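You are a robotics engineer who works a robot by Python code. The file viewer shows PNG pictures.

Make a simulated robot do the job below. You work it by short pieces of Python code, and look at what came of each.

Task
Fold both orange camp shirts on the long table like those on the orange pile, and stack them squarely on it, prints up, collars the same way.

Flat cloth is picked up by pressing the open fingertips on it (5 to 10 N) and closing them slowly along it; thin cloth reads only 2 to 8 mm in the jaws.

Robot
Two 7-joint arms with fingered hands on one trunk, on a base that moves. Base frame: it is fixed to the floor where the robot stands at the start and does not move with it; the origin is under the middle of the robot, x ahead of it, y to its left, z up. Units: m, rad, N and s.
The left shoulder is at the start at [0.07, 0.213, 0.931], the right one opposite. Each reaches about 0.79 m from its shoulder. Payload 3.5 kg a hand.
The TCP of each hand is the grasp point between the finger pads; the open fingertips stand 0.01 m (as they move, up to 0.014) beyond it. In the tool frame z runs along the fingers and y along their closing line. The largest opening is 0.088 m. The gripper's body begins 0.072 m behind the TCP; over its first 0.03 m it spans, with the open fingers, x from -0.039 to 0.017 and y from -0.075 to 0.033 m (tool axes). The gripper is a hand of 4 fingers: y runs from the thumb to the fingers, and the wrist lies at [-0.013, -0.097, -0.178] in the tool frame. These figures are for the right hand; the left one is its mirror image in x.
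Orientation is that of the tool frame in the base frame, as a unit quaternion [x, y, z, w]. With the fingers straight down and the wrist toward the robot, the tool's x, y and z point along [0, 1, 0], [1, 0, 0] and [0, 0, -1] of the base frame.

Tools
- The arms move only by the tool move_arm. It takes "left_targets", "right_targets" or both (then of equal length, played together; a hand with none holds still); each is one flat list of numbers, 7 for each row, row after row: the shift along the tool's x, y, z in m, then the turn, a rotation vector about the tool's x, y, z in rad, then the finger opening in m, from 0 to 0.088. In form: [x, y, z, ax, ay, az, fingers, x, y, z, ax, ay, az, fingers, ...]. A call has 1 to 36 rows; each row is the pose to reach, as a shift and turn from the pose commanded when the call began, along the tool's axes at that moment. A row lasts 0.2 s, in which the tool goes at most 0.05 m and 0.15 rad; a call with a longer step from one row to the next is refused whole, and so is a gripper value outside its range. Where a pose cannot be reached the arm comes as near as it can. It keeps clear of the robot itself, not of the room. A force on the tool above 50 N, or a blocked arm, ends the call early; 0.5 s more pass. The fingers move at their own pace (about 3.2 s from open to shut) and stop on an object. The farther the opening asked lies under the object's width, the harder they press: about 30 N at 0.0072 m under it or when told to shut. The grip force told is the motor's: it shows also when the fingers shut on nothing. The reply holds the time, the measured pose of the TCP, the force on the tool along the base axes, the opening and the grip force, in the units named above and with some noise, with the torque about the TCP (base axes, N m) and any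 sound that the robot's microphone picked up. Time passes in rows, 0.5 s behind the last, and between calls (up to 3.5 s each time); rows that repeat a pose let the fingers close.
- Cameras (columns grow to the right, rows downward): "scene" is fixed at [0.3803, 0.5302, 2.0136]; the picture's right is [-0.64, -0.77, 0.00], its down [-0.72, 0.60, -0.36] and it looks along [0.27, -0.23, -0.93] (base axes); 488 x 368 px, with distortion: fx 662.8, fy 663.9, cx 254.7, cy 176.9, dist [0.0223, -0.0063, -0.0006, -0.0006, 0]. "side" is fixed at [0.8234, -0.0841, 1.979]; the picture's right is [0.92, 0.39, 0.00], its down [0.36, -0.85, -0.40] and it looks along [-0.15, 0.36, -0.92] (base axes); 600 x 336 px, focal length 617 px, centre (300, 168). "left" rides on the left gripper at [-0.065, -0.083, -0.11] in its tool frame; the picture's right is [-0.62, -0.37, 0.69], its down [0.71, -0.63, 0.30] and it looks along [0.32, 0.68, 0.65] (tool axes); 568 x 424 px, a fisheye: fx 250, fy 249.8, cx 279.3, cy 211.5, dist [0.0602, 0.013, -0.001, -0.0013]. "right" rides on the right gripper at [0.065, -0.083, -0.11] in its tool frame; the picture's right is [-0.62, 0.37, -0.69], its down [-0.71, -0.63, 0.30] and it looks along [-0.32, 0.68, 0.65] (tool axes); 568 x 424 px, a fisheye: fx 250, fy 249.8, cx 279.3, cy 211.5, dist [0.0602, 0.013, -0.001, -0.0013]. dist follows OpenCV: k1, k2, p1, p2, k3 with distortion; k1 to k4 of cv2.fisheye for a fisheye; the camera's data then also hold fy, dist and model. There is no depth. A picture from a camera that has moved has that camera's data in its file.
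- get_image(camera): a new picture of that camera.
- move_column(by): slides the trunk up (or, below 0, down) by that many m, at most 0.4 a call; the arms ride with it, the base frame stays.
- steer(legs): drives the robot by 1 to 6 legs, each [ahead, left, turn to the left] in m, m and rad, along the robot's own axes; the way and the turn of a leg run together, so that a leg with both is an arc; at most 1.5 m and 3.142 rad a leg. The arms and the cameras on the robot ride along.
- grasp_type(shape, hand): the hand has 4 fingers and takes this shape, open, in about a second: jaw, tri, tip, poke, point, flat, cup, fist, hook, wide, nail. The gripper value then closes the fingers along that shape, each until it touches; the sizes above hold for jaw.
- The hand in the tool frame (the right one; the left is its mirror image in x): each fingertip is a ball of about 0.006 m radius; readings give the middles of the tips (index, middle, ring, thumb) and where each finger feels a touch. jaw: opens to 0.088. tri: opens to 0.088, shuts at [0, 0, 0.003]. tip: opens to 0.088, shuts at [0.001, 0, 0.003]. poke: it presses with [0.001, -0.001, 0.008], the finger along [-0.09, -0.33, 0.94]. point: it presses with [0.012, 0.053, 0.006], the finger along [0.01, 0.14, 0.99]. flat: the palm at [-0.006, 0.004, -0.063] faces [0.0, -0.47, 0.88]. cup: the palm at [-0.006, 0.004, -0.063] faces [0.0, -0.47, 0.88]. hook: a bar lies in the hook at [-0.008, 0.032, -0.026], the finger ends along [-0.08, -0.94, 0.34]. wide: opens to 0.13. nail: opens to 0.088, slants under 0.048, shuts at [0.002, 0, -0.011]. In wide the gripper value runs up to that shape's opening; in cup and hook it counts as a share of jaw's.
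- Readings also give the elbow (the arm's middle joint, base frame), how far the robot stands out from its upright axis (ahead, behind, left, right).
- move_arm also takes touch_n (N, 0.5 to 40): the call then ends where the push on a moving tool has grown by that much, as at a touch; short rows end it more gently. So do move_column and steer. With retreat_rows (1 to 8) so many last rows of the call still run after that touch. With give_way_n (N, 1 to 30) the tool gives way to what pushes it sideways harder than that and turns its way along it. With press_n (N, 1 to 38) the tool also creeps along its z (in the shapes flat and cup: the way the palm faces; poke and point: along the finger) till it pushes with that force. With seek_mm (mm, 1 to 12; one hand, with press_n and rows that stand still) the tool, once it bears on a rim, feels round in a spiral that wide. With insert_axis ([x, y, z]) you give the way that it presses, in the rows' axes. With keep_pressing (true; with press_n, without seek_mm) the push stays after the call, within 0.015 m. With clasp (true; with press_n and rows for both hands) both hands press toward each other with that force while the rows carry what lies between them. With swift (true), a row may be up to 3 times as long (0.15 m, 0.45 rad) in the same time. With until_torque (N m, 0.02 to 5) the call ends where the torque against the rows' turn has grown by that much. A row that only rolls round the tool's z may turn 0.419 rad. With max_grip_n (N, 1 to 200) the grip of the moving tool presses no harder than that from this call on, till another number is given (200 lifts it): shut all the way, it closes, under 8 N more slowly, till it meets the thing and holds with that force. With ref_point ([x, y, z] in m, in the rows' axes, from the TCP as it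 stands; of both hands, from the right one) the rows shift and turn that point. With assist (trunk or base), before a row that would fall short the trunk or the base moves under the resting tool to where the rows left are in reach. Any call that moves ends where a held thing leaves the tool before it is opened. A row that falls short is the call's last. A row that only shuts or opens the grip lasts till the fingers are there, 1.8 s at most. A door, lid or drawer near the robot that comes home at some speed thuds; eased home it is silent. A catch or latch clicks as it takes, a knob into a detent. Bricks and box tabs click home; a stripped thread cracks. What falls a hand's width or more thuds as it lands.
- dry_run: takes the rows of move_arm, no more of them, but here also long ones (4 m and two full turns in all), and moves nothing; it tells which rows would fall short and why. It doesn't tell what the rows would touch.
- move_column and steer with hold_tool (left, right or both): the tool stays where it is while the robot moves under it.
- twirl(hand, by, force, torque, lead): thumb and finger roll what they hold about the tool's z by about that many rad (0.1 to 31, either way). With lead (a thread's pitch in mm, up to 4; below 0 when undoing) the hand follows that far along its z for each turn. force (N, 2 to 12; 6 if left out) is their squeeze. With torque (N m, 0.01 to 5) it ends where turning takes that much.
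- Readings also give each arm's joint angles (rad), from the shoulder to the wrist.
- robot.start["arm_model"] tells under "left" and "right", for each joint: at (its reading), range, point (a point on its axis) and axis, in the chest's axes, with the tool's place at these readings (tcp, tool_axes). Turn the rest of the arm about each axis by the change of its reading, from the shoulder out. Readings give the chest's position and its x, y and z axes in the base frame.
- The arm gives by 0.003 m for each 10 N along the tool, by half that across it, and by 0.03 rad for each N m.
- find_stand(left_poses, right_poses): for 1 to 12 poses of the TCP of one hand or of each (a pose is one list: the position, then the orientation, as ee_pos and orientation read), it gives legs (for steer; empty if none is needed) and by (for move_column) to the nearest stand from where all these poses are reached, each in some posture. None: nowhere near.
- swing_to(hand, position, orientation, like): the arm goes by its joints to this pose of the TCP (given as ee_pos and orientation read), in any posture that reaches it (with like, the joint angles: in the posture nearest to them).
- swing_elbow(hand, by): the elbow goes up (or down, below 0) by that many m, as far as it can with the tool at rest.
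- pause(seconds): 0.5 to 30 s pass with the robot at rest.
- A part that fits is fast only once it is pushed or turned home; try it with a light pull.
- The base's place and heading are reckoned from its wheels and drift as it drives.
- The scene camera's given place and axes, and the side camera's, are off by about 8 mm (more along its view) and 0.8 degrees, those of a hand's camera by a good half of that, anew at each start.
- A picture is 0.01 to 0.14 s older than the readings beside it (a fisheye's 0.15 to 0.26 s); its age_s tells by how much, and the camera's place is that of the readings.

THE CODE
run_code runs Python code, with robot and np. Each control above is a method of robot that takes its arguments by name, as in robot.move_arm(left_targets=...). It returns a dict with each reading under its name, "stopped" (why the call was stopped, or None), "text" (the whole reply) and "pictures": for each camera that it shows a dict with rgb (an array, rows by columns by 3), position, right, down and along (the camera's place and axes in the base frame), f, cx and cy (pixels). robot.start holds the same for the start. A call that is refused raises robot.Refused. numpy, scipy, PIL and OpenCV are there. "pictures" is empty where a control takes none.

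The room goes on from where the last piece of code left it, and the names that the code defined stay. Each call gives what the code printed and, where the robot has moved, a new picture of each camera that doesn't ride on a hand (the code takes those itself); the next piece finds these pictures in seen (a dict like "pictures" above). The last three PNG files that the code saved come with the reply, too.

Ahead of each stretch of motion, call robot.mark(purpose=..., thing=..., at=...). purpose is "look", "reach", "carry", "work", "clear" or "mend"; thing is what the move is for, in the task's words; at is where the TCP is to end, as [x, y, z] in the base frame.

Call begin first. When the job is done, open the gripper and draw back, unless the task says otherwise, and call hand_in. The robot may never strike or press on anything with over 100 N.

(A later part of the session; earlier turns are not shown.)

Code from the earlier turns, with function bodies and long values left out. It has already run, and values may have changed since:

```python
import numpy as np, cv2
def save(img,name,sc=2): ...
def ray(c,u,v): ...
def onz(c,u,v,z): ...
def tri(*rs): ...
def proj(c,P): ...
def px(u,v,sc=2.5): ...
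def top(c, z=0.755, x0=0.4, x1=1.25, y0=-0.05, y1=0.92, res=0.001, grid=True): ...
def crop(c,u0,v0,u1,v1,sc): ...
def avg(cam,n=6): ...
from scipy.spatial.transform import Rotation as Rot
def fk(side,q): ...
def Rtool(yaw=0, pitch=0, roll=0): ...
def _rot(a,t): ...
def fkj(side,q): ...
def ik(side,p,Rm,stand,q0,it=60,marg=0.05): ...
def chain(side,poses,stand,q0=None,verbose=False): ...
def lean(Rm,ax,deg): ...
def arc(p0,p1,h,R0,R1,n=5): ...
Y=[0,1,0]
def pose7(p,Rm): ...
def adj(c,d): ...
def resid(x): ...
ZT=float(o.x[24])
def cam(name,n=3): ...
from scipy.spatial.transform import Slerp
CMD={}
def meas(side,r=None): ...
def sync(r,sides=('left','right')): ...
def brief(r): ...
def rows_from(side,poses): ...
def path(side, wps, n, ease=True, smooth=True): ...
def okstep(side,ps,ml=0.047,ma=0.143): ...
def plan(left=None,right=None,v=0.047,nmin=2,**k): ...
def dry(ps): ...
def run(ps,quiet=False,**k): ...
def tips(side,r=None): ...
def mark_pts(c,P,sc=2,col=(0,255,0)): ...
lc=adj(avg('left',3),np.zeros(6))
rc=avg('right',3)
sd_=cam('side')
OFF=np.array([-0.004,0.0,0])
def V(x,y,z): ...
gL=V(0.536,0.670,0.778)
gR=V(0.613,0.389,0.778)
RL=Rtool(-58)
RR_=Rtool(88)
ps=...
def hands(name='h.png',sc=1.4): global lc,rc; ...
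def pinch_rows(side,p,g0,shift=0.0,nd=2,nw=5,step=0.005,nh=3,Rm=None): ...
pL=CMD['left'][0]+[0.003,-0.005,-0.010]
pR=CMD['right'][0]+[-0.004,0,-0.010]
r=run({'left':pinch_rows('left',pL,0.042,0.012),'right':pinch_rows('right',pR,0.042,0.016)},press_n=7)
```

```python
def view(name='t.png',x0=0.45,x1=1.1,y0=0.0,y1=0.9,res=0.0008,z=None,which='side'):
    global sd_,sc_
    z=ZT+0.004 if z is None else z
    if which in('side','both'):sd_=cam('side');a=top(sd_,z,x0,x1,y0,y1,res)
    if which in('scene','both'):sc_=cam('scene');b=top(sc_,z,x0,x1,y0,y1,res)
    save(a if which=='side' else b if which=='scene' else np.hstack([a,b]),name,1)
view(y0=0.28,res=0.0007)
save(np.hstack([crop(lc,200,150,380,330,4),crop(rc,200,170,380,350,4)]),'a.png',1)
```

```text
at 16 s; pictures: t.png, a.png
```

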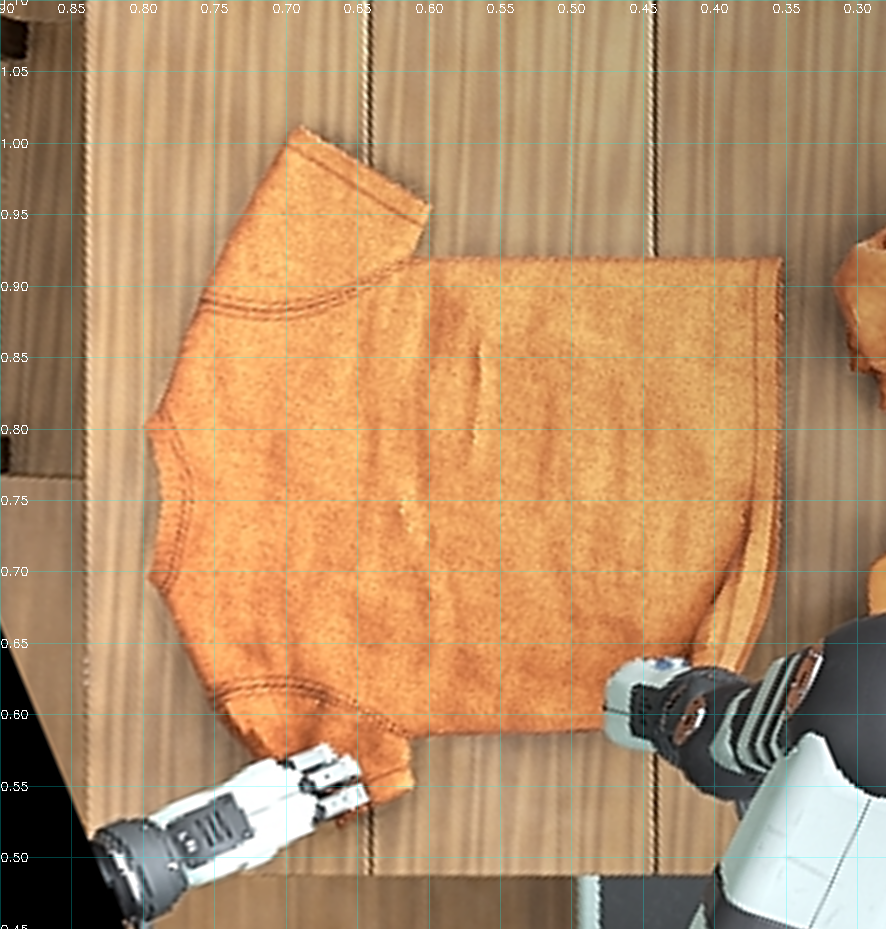

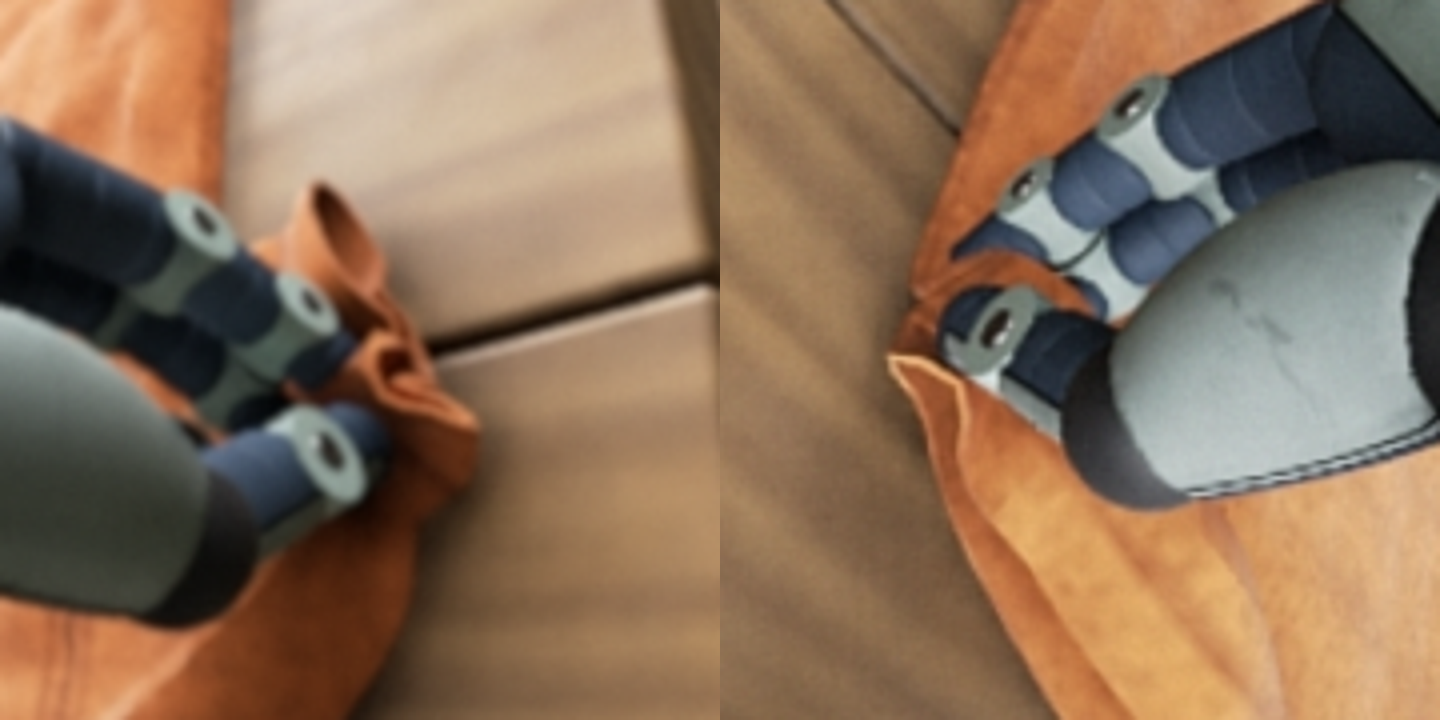

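```python
def foldpath(side,p1,R1,h,n,g=0.0,k=0.55):
    p0,R0=CMD[side];sl=Slerp([0,1],Rot.from_matrix([R0,R1]));out=[]
    for i in range(1,n+1):
        t=i/n;t=0.6*t+0.4*(1-np.cos(np.pi*t))/2
        a=k*t+(1-k)*(1-np.cos(np.pi*t))/2
        out.append((p0*(1-a)+np.array(p1)*a+[0,0,h*np.sin(np.pi*t)],sl(t).as_matrix(),g))
    return out
eL=V(0.790,0.655,0.780);eR=V(0.726,0.400,0.778)
ps={'left':foldpath('left',eL,lean(Rtool(-92),Y,33),0.095,16),'right':foldpath('right',eR,lean(Rtool(90),Y,35),0.042,16)}
print([okstep(k,v) for k,v in ps.items()]);r=dry(ps)
if 'every row' in r['text']:
    robot.mark(purpose='work',thing='fold the near side of the flat shirt in',at=eR.tolist())
    r=run(ps);hands();view(y0=0.28,res=0.0007)
```

```text
[True, True]
16 rows; dry: every row is in reach
left fingertips at the last pose, as now bent (base frame): [[0.779, 0.646, 0.778], [0.792, 0.649, 0.771], [0.804, 0.651, 0.765], [0.784, 0.657, 0.779]]
right fingertips at the last pose, as now bent (base frame): [[0.714, 0.409, 0.777], [0.727, 0.406, 0.769], [0.739, 0.403, 0.763], [0.72, 0.398, 0.779]]
t 20.3 stopped: None
  left [0.7854, 0.6559, 0.7778] F [0.3, -2.9, 0.6] w 0.0 gf 30.1 q [1.23, 0.29, 0.45, 0.53, -0.69, -1.37, -1.08]
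  right [0.722, 0.3996, 0.7764] F [-0.6, 1.0, 1.0] w 0.0003 gf 30.1 q [1.48, 0.29, 0.55, 1.23, -0.06, -0.91, -1.48]
left joints allow a turn about the tool's z of: [0.0, -2.967]
right joints allow a turn about the tool's z of: [2.793, -0.873]
at 20 s; pictures: scene, side, h.png, t.png
```

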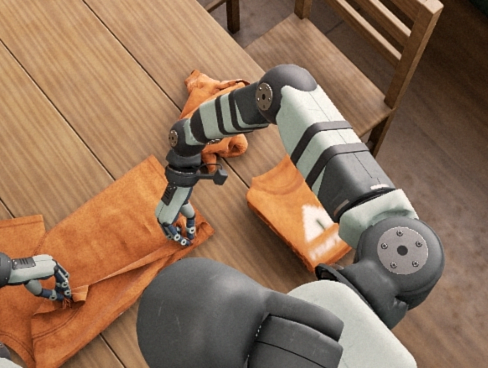

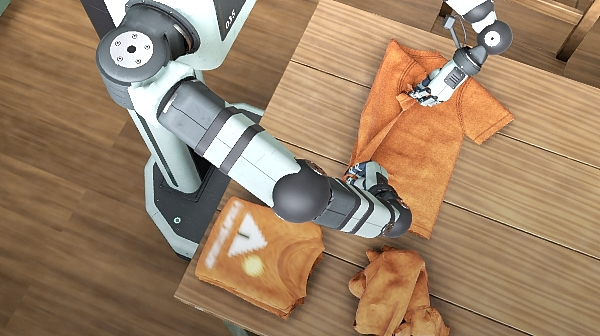

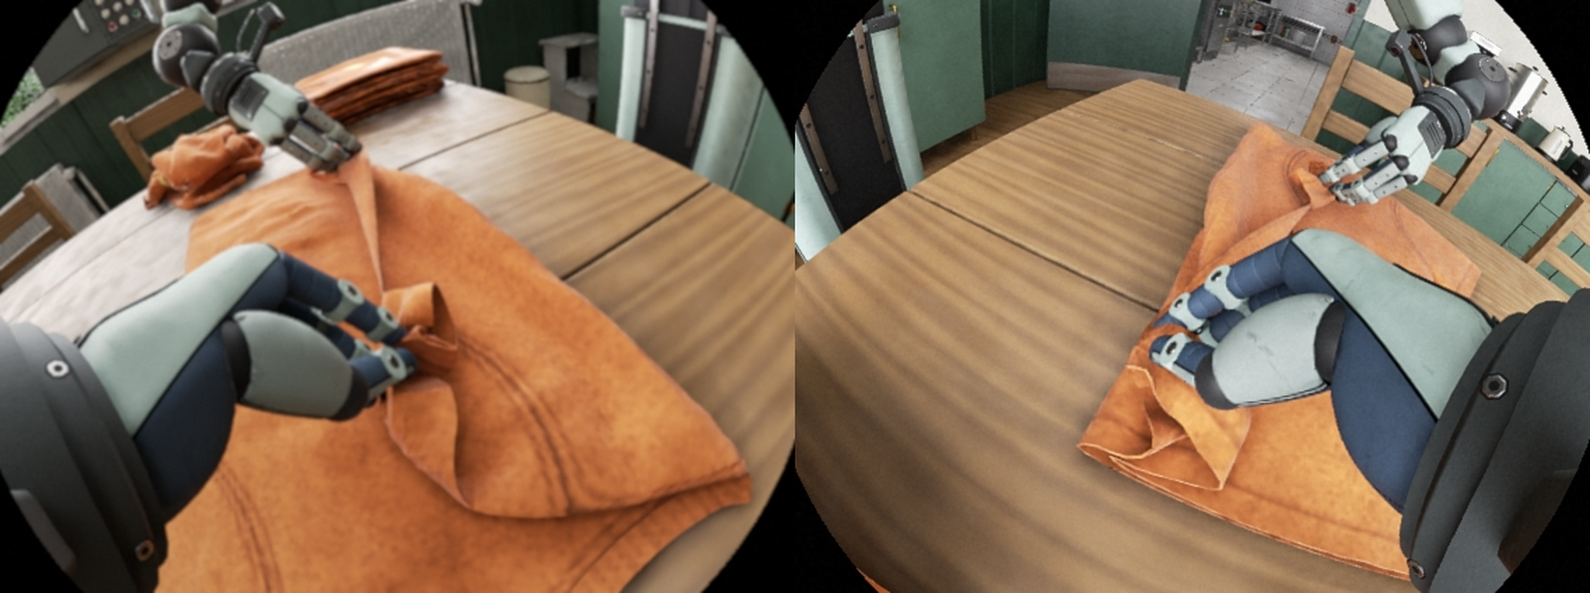

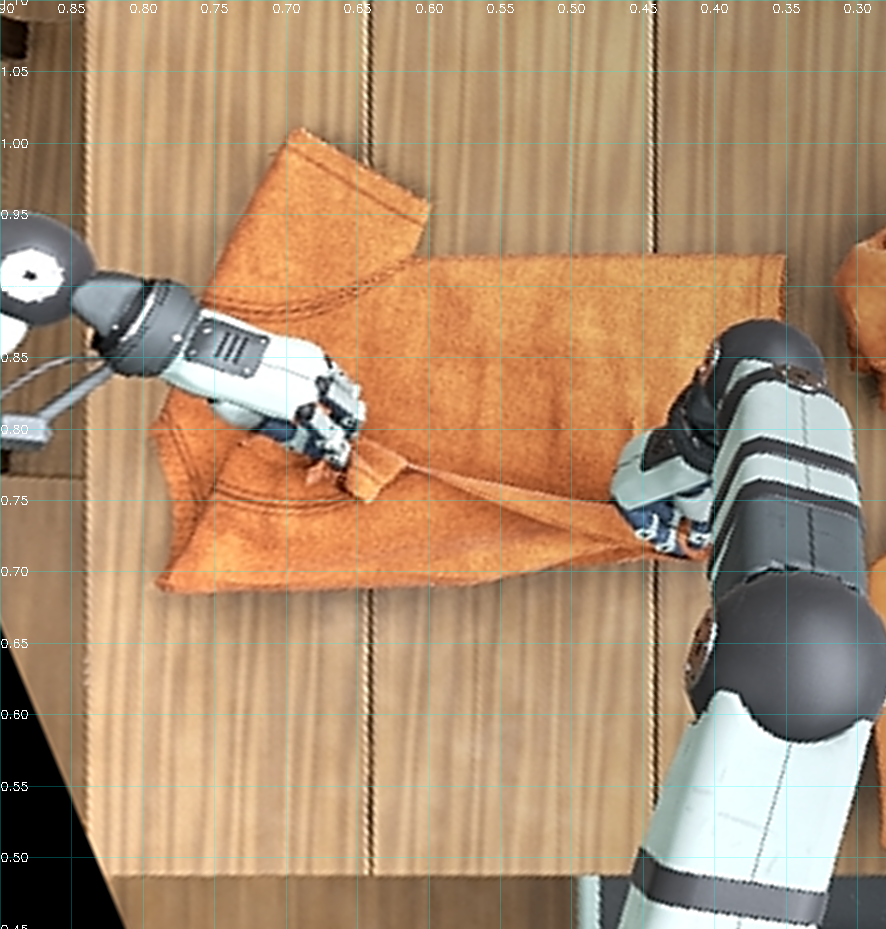

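```python
save(np.hstack([top(lc,ZT+0.006,0.62,0.95,0.5,0.83,0.0005),top(rc,ZT+0.006,0.62,0.95,0.3,0.63,0.0005)]),'a.png',1)
sc_=cam('scene');save(top(sc_,ZT+0.006,0.6,1.05,0.3,0.8,0.0005),'b.png',1)
save(crop(rc,170,150,400,400,4),'c.png',1)
print(tips('right').round(3),tips('left').round(3))
```

```text
[[0.715 0.411 0.777]
 [0.728 0.405 0.769]
 [0.741 0.401 0.763]
 [0.719 0.4   0.778]] [[0.778 0.645 0.777]
 [0.794 0.655 0.771]
 [0.805 0.655 0.765]
 [0.784 0.656 0.779]]
at 20 s; pictures: a.png, b.png, c.png
```

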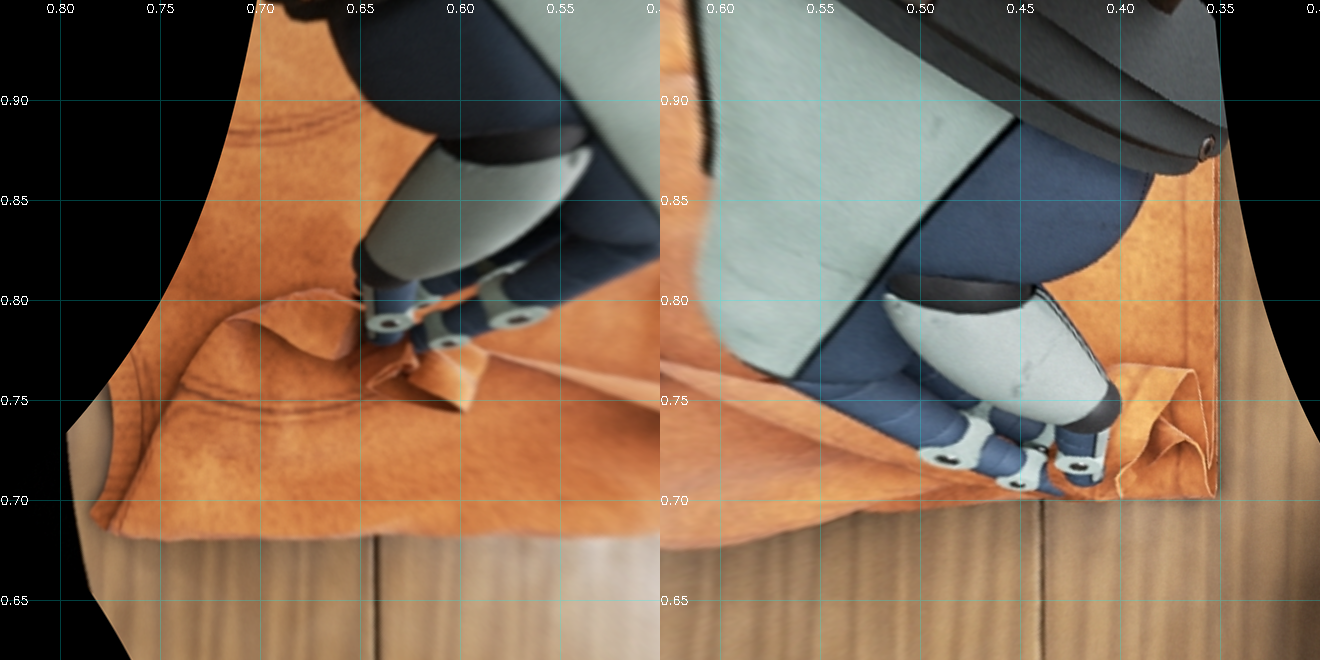

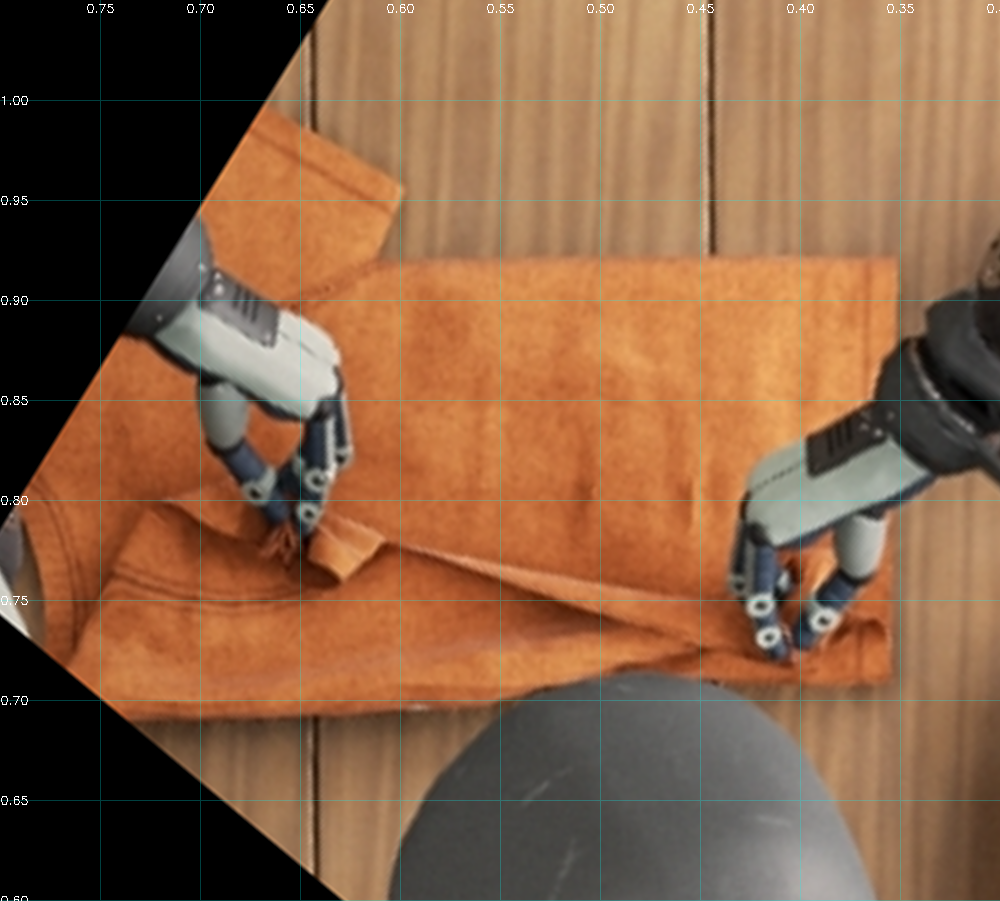

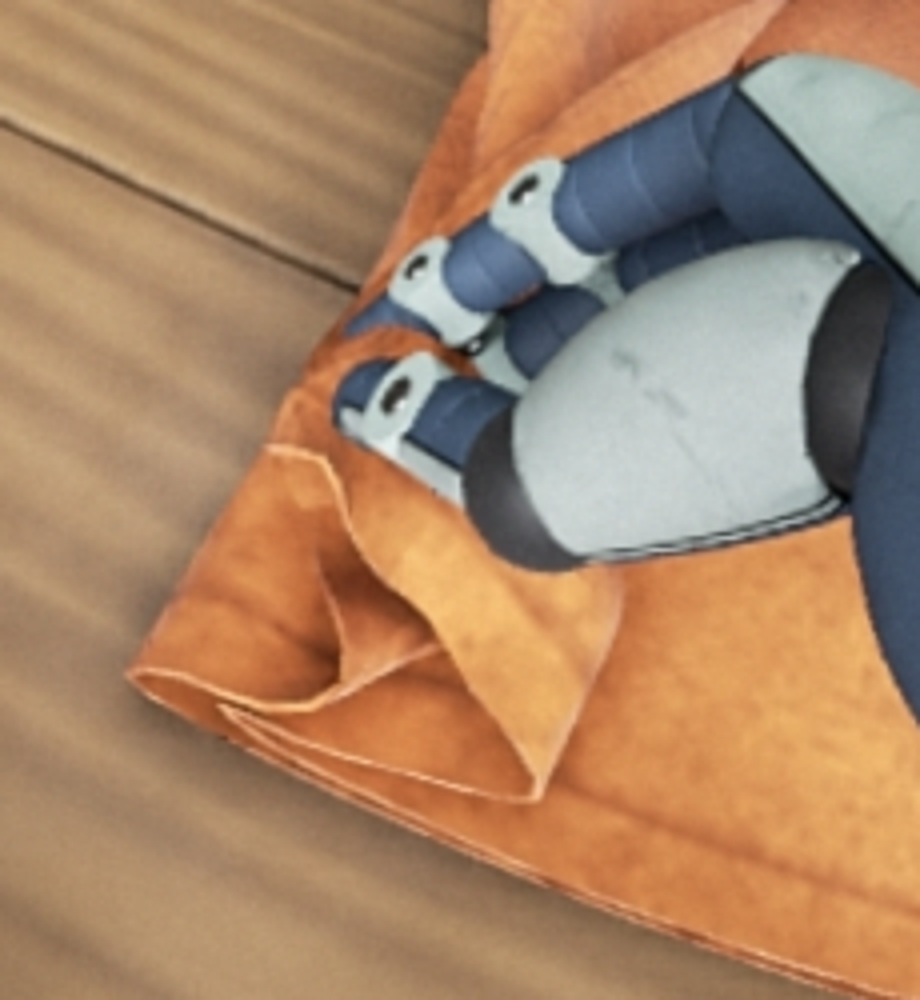

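```python
bL=np.array([0.5415,0.6547,0.768]);bR=np.array([0.6045,0.4061,0.768])
ps={'left':foldpath('left',bL,Rtool(-58),0.035,12),'right':foldpath('right',bR,Rtool(88),0.015,12)}
print([okstep(k,v) for k,v in ps.items()])
robot.mark(purpose='mend',thing='near side of the flat shirt, folded too far in',at=bR.tolist())
r=run(ps);hands();view(y0=0.28,res=0.0007)
```

```text
[True, True]
t 24.0 stopped: None
  left [0.5399, 0.6539, 0.7677] F [0.5, -0.6, 0.3] w 0.0 gf 30.3 q [1.36, 0.43, -0.22, 2.31, -1.25, 0.57, -2.31]
  right [0.6033, 0.4052, 0.766] F [-0.4, 0.4, 0.1] w 0.0003 gf 30.0 q [1.57, 0.45, 0.38, 2.13, -0.22, 0.3, -2.03]
left joints allow a turn about the tool's z of: [1.92, -0.524]
right joints allow a turn about the tool's z of: [1.047, -1.92]
at 24 s; pictures: scene, side, h.png, t.png
```

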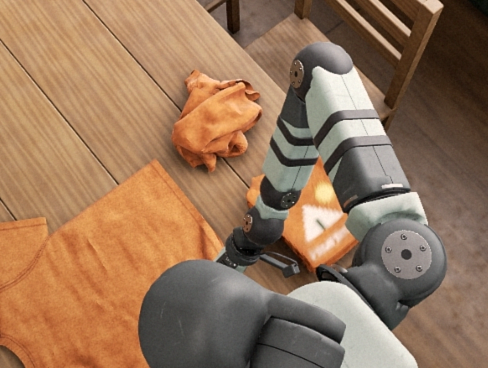

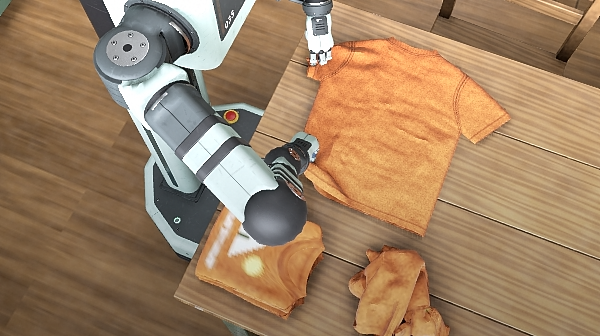

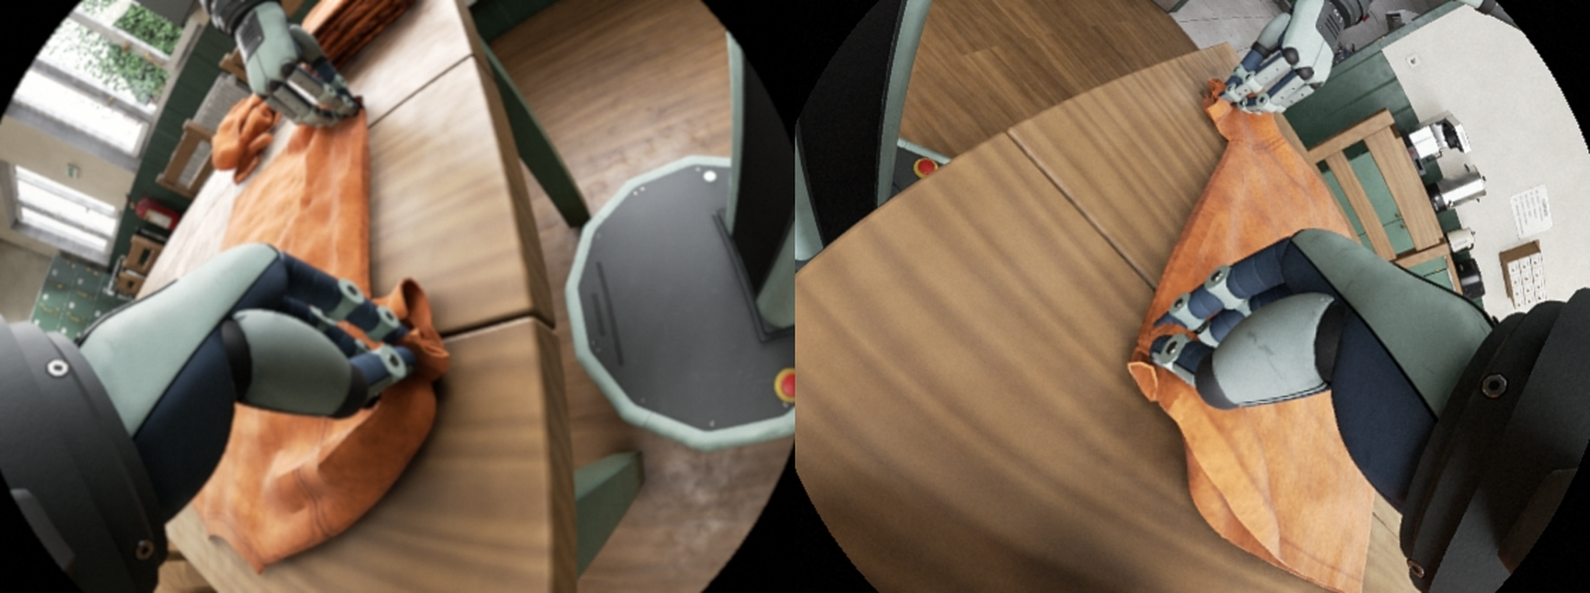

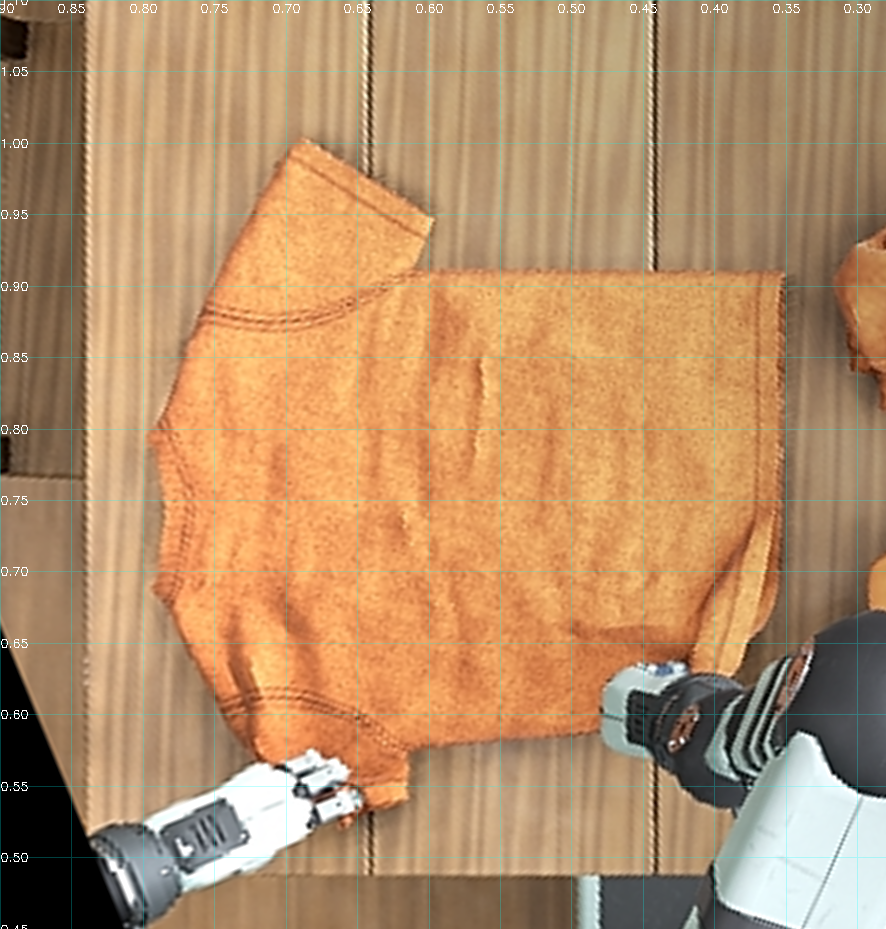

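```python
def spread_rows(side,p1,g1,n=9,nw=4,dz=-0.005):
    p0,R0=CMD[side];p0=p0+[0,0,dz];p1=np.array([p1[0],p1[1],p0[2]])
    out=[(p0,R0,0.0)]*nw
    for i in range(n):
        a=(i+1)/n;out.append((p0*(1-a)+p1*a,R0,g1*a))
    return out+[out[-1]]
robot.mark(purpose='mend',thing='gathered corners of the flat shirt',at=[0.589,0.389,0.775])
r=run({'left':spread_rows('left',(0.517,0.663),0.042),'right':spread_rows('right',(0.589,0.389),0.042)},press_n=4)
r=run(plan(left=[(CMD['left'][0]+[0,0,0.016],CMD['left'][1],0.042)],right=[(CMD['right'][0]+[0,0,0.016],CMD['right'][1],0.042)]))
hands();view(y0=0.28,res=0.0007)
save(np.hstack([top(lc,ZT+0.003,0.45,0.7,0.55,0.8,0.0004),top(rc,ZT+0.003,0.5,0.75,0.28,0.53,0.0004)]),'a.png',1)
```

```text
t 27.2 stopped: None
  left [0.5155, 0.6629, 0.7628] F [0.3, 0.0, 0.2] w 0.0415 gf 0.0 q [1.27, 0.5, -0.21, 2.31, -1.31, 0.54, -2.44]
  right [0.5876, 0.3883, 0.7616] F [0.0, -0.1, 1.5] w 0.0418 gf 0.1 q [1.55, 0.5, 0.33, 2.15, -0.27, 0.31, -2.12]
left joints allow a turn about the tool's z of: [2.269, -0.524]
right joints allow a turn about the tool's z of: [1.047, -1.92]
t 28.7 stopped: None
  left [0.5154, 0.663, 0.7771] F [0.3, -0.1, 0.1] w 0.0418 gf 0.0 q [1.32, 0.58, -0.2, 2.38, -1.25, 0.52, -2.49]
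  right [0.588, 0.3882, 0.7771] F [-0.4, -0.1, -0.1] w 0.0422 gf 0.1 q [1.61, 0.52, 0.33, 2.21, -0.25, 0.32, -2.1]
left joints allow a turn about the tool's z of: [1.92, -0.524]
right joints allow a turn about the tool's z of: [0.873, -1.92]
at 29 s; pictures: scene, side, h.png, t.png, a.png
```

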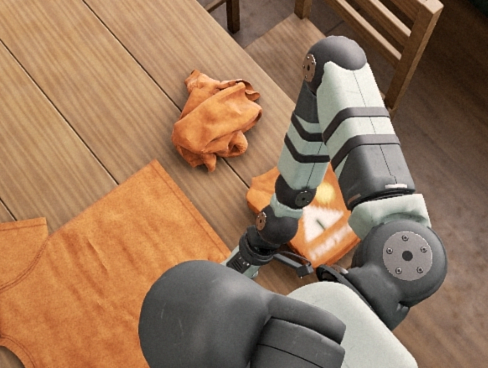

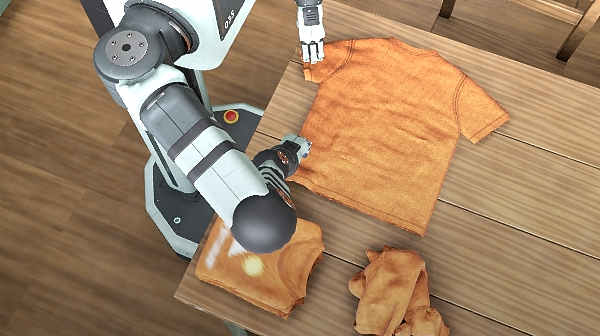

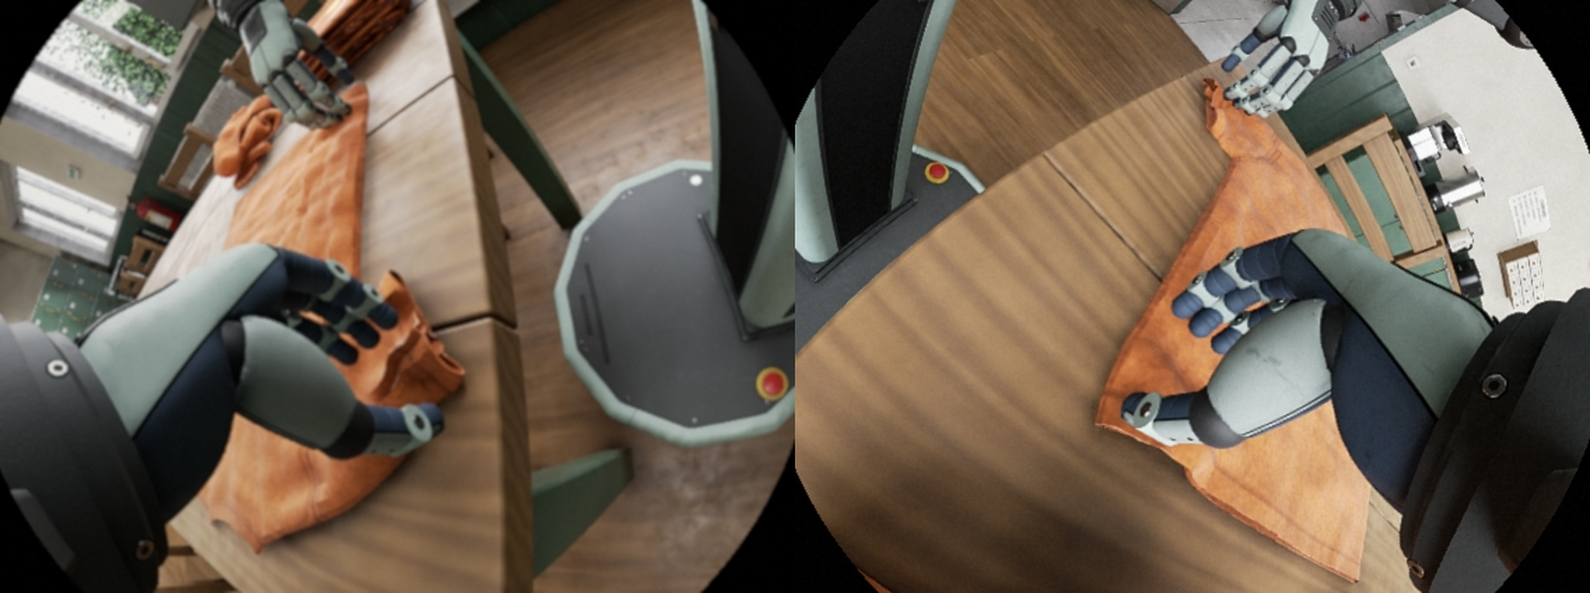

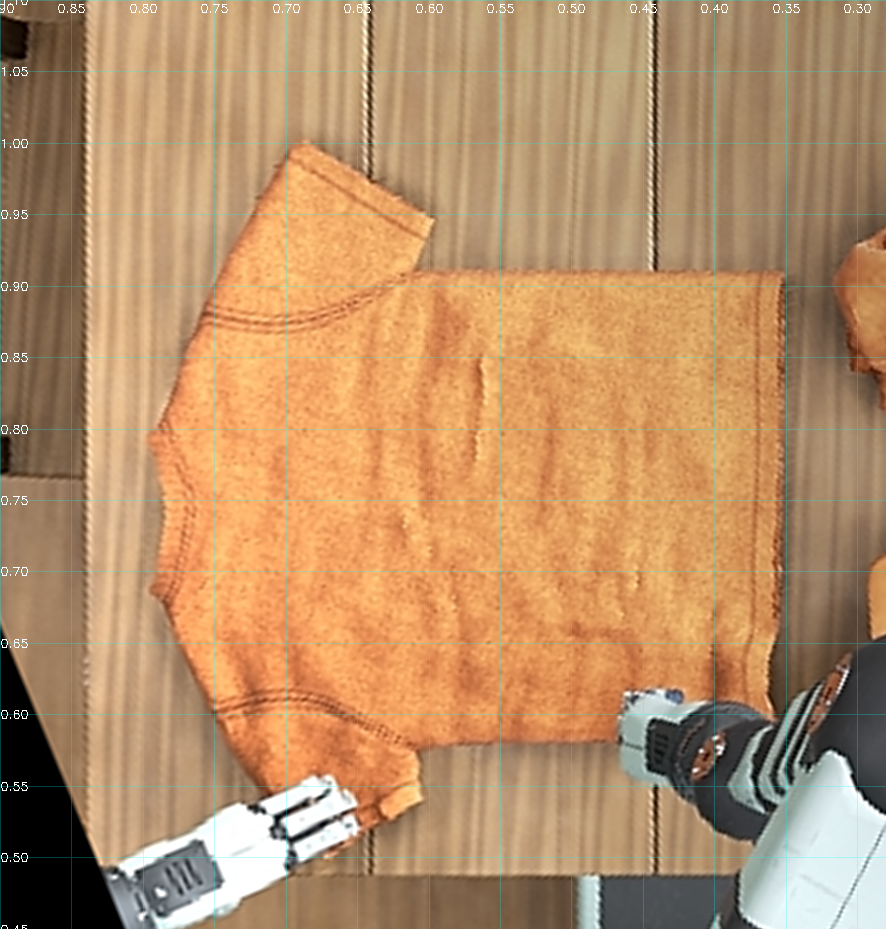

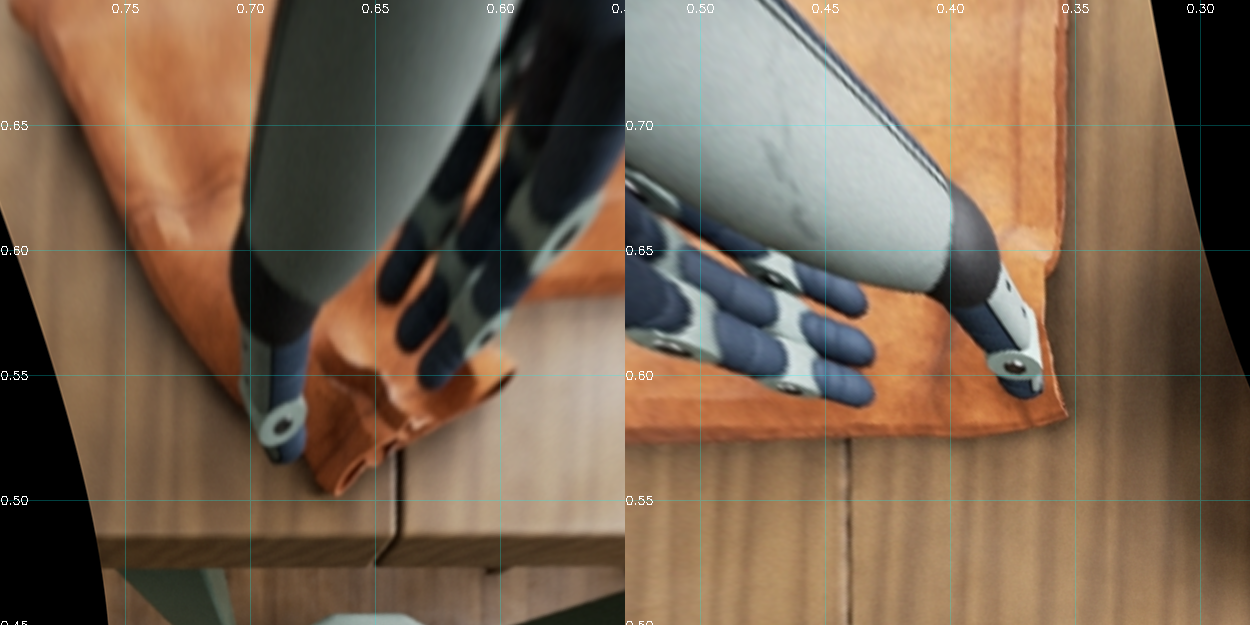

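```python
pL=np.array([0.531,0.663,0.768]);pR=np.array([0.5975,0.379,0.768])
ps=plan(left=[(pL+[0,0,0.004],Rtool(-42),0.022)],right=[(pR+[0,0,0.004],Rtool(60),0.022)],nmin=4)
r=dry(ps)
robot.mark(purpose='reach',thing='near sleeve and hem corner of the flat shirt',at=pR.tolist())
r=run(ps)
r=run({'left':pinch_rows('left',pL-[0,0,0.003],0.022,0.005,nd=1,nw=4,step=0.0045),'right':pinch_rows('right',pR-[0,0,0.003],0.022,0.007,nd=1,nw=4,step=0.0045)},press_n=7)
hands();save(np.hstack([crop(lc,200,150,380,330,4),crop(rc,200,170,380,350,4)]),'a.png',1);view(y0=0.28,res=0.0007)
```

```text
4 rows; dry: every row is in reach
left fingertips at the last pose, as now bent (base frame): [[0.549, 0.641, 0.768], [0.558, 0.652, 0.768], [0.568, 0.663, 0.771], [0.511, 0.682, 0.769]]
right fingertips at the last pose, as now bent (base frame): [[0.607, 0.404, 0.769], [0.619, 0.397, 0.769], [0.631, 0.39, 0.772], [0.584, 0.354, 0.77]]
t 30.0 stopped: None
  left [0.5314, 0.6627, 0.7704] F [0.2, -0.3, -0.1] w 0.0252 gf 0.1 q [1.18, 0.78, 0.06, 2.36, -1.22, 0.63, -2.48]
  right [0.5978, 0.3786, 0.7715] F [-0.4, 0.0, 0.1] w 0.0219 gf 0.1 q [1.44, 0.65, 0.38, 2.26, -0.44, 0.66, -2.01]
left joints allow a turn about the tool's z of: [2.443, -0.349]
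right joints allow a turn about the tool's z of: [0.524, -2.269]
t 33.1 stopped: None
  left [0.5354, 0.6595, 0.7606] F [0.3, 1.1, 8.6] w 0.006 gf 30.8 q [1.17, 0.75, 0.08, 2.31, -1.2, 0.65, -2.43]
  right [0.6006, 0.386, 0.7605] F [-2.1, -0.6, 8.5] w 0.0056 gf 30.1 q [1.41, 0.61, 0.39, 2.21, -0.44, 0.65, -1.98]
left joints allow a turn about the tool's z of: [2.618, -0.349]
right joints allow a turn about the tool's z of: [0.524, -2.269]
at 33 s; pictures: scene, side, h.png, a.png, t.png
```

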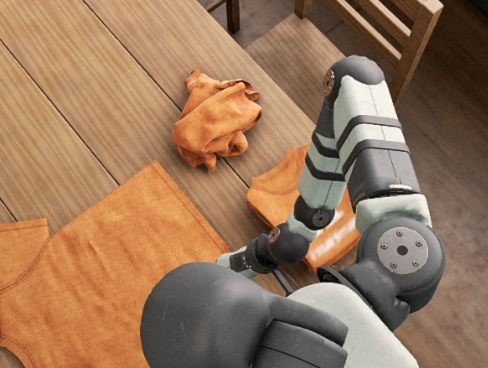

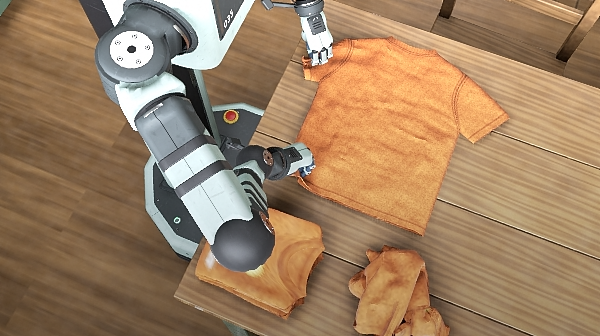

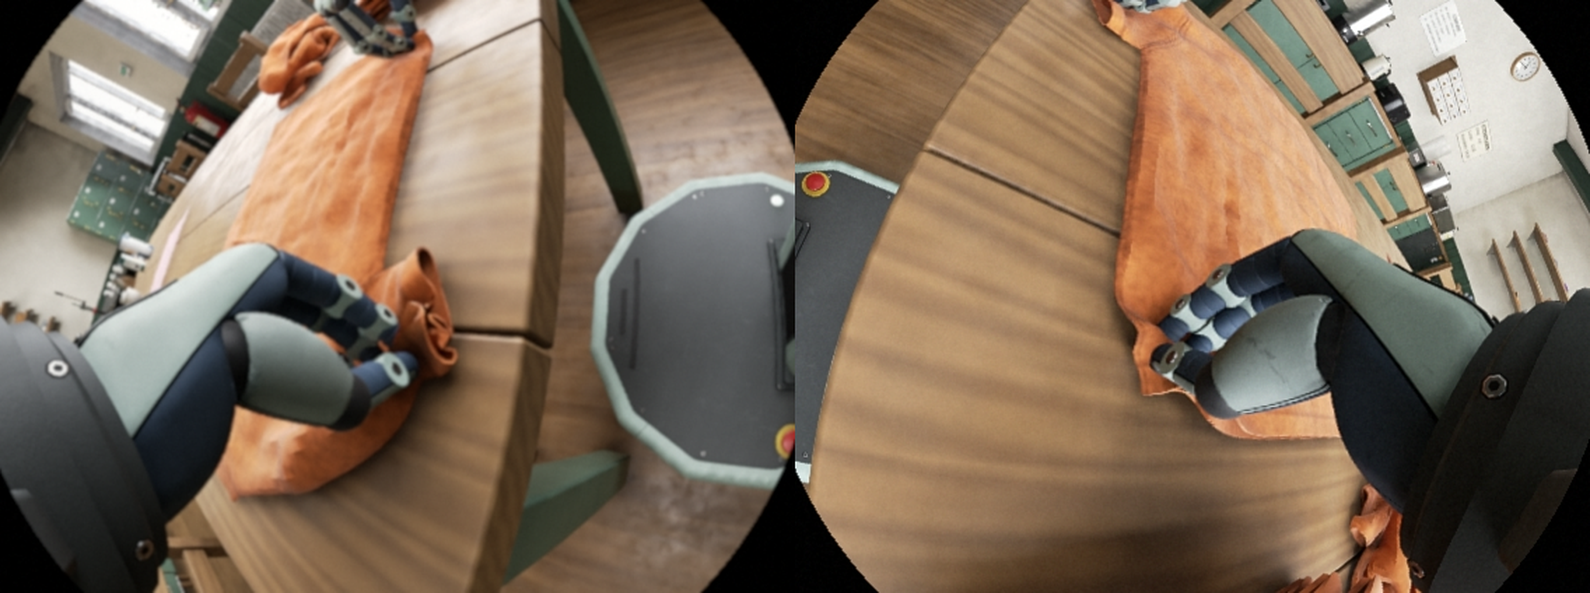

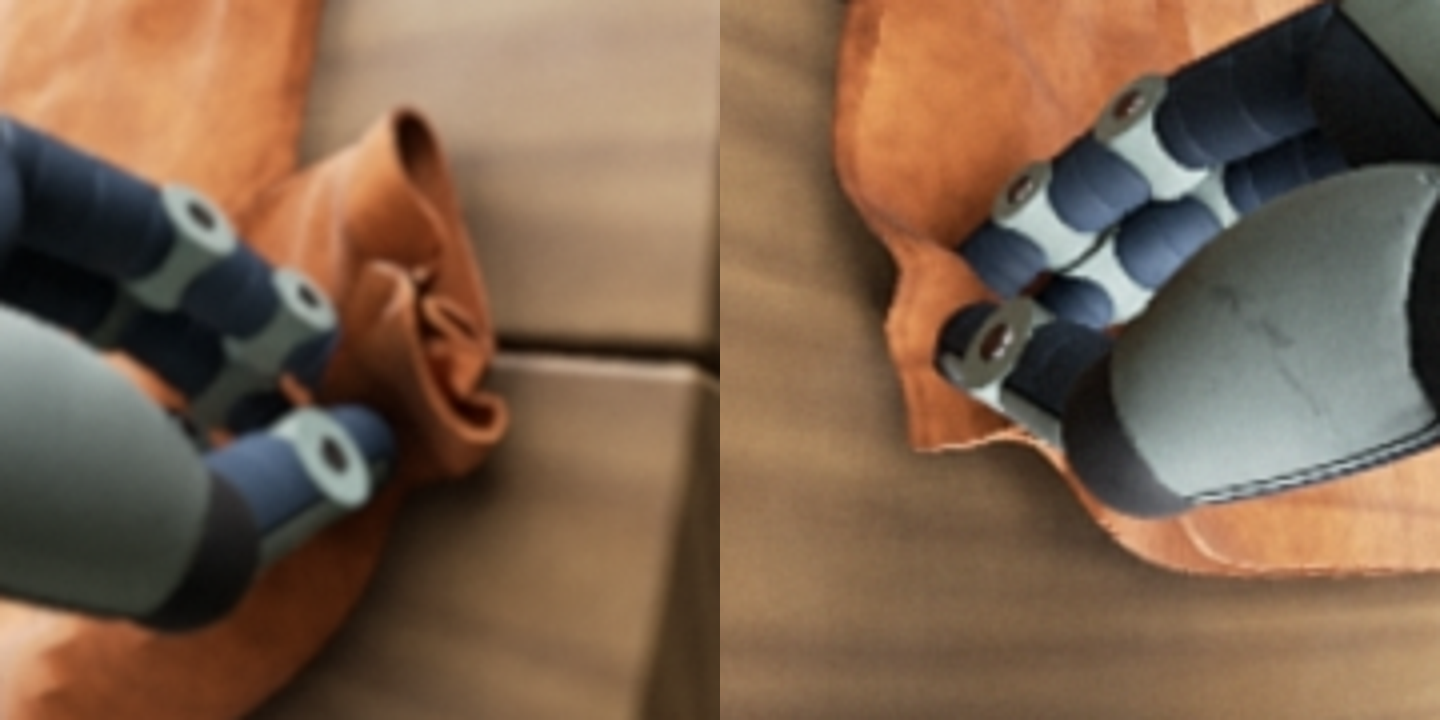

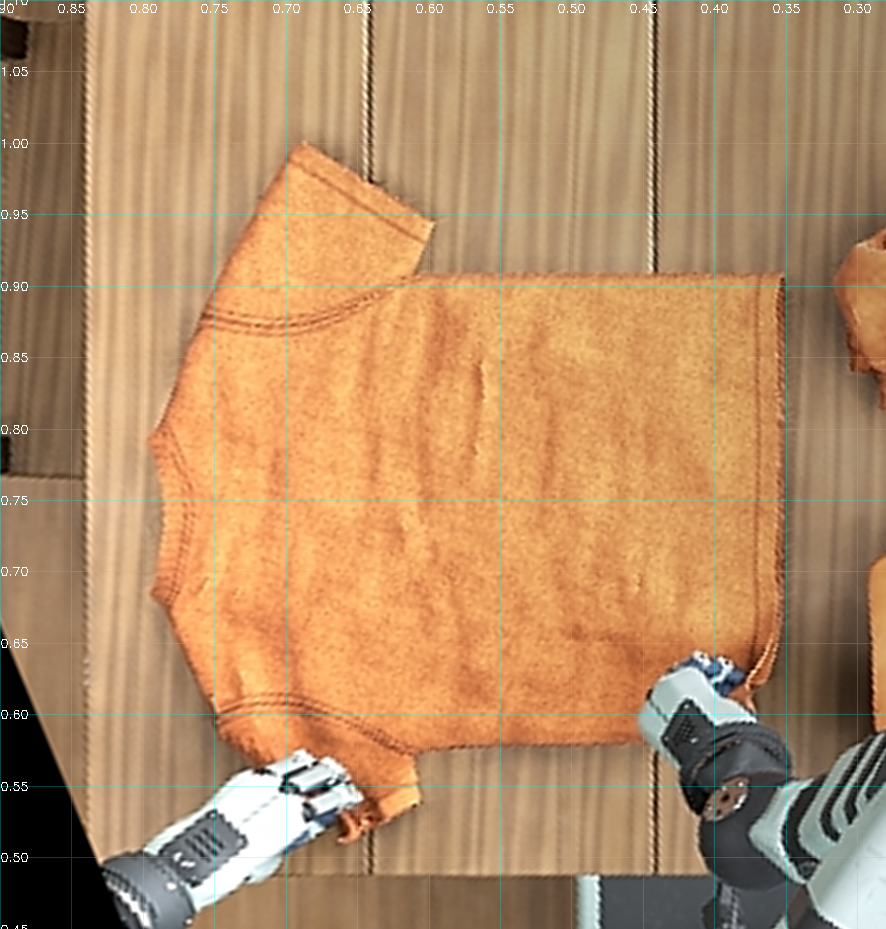

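```python
eL=np.array([0.752,0.662,0.776]);eR=np.array([0.692,0.380,0.773])
PS={'left':foldpath('left',eL,lean(Rtool(-55),Y,12),0.040,14),'right':foldpath('right',eR,lean(Rtool(60),Y,8),0.020,14)}
r=dry(PS)
robot.mark(purpose='work',thing='fold the near side of the flat shirt in',at=eR.tolist())
r=run({k:v[:5] for k,v in PS.items()})
hands();view(y0=0.28,res=0.0007)
```

```text
14 rows; dry: every row is in reach
left fingertips at the last pose, as now bent (base frame): [[0.752, 0.651, 0.771], [0.764, 0.663, 0.77], [0.773, 0.672, 0.77], [0.749, 0.664, 0.775]]
right fingertips at the last pose, as now bent (base frame): [[0.692, 0.388, 0.768], [0.705, 0.381, 0.766], [0.715, 0.371, 0.768], [0.69, 0.376, 0.771]]
t 34.7 stopped: None
  left [0.5973, 0.6608, 0.7976] F [0.3, -0.5, -0.1] w 0.0026 gf 29.8 q [1.68, 0.57, -0.11, 2.36, -0.82, 0.59, -1.87]
  right [0.6277, 0.3826, 0.7792] F [-0.5, 0.1, 0.2] w 0.0032 gf 30.0 q [1.57, 0.6, 0.4, 2.22, -0.26, 0.57, -1.76]
left joints allow a turn about the tool's z of: [2.269, -0.524]
right joints allow a turn about the tool's z of: [1.745, -2.269]
at 35 s; pictures: scene, side, h.png, t.png
```

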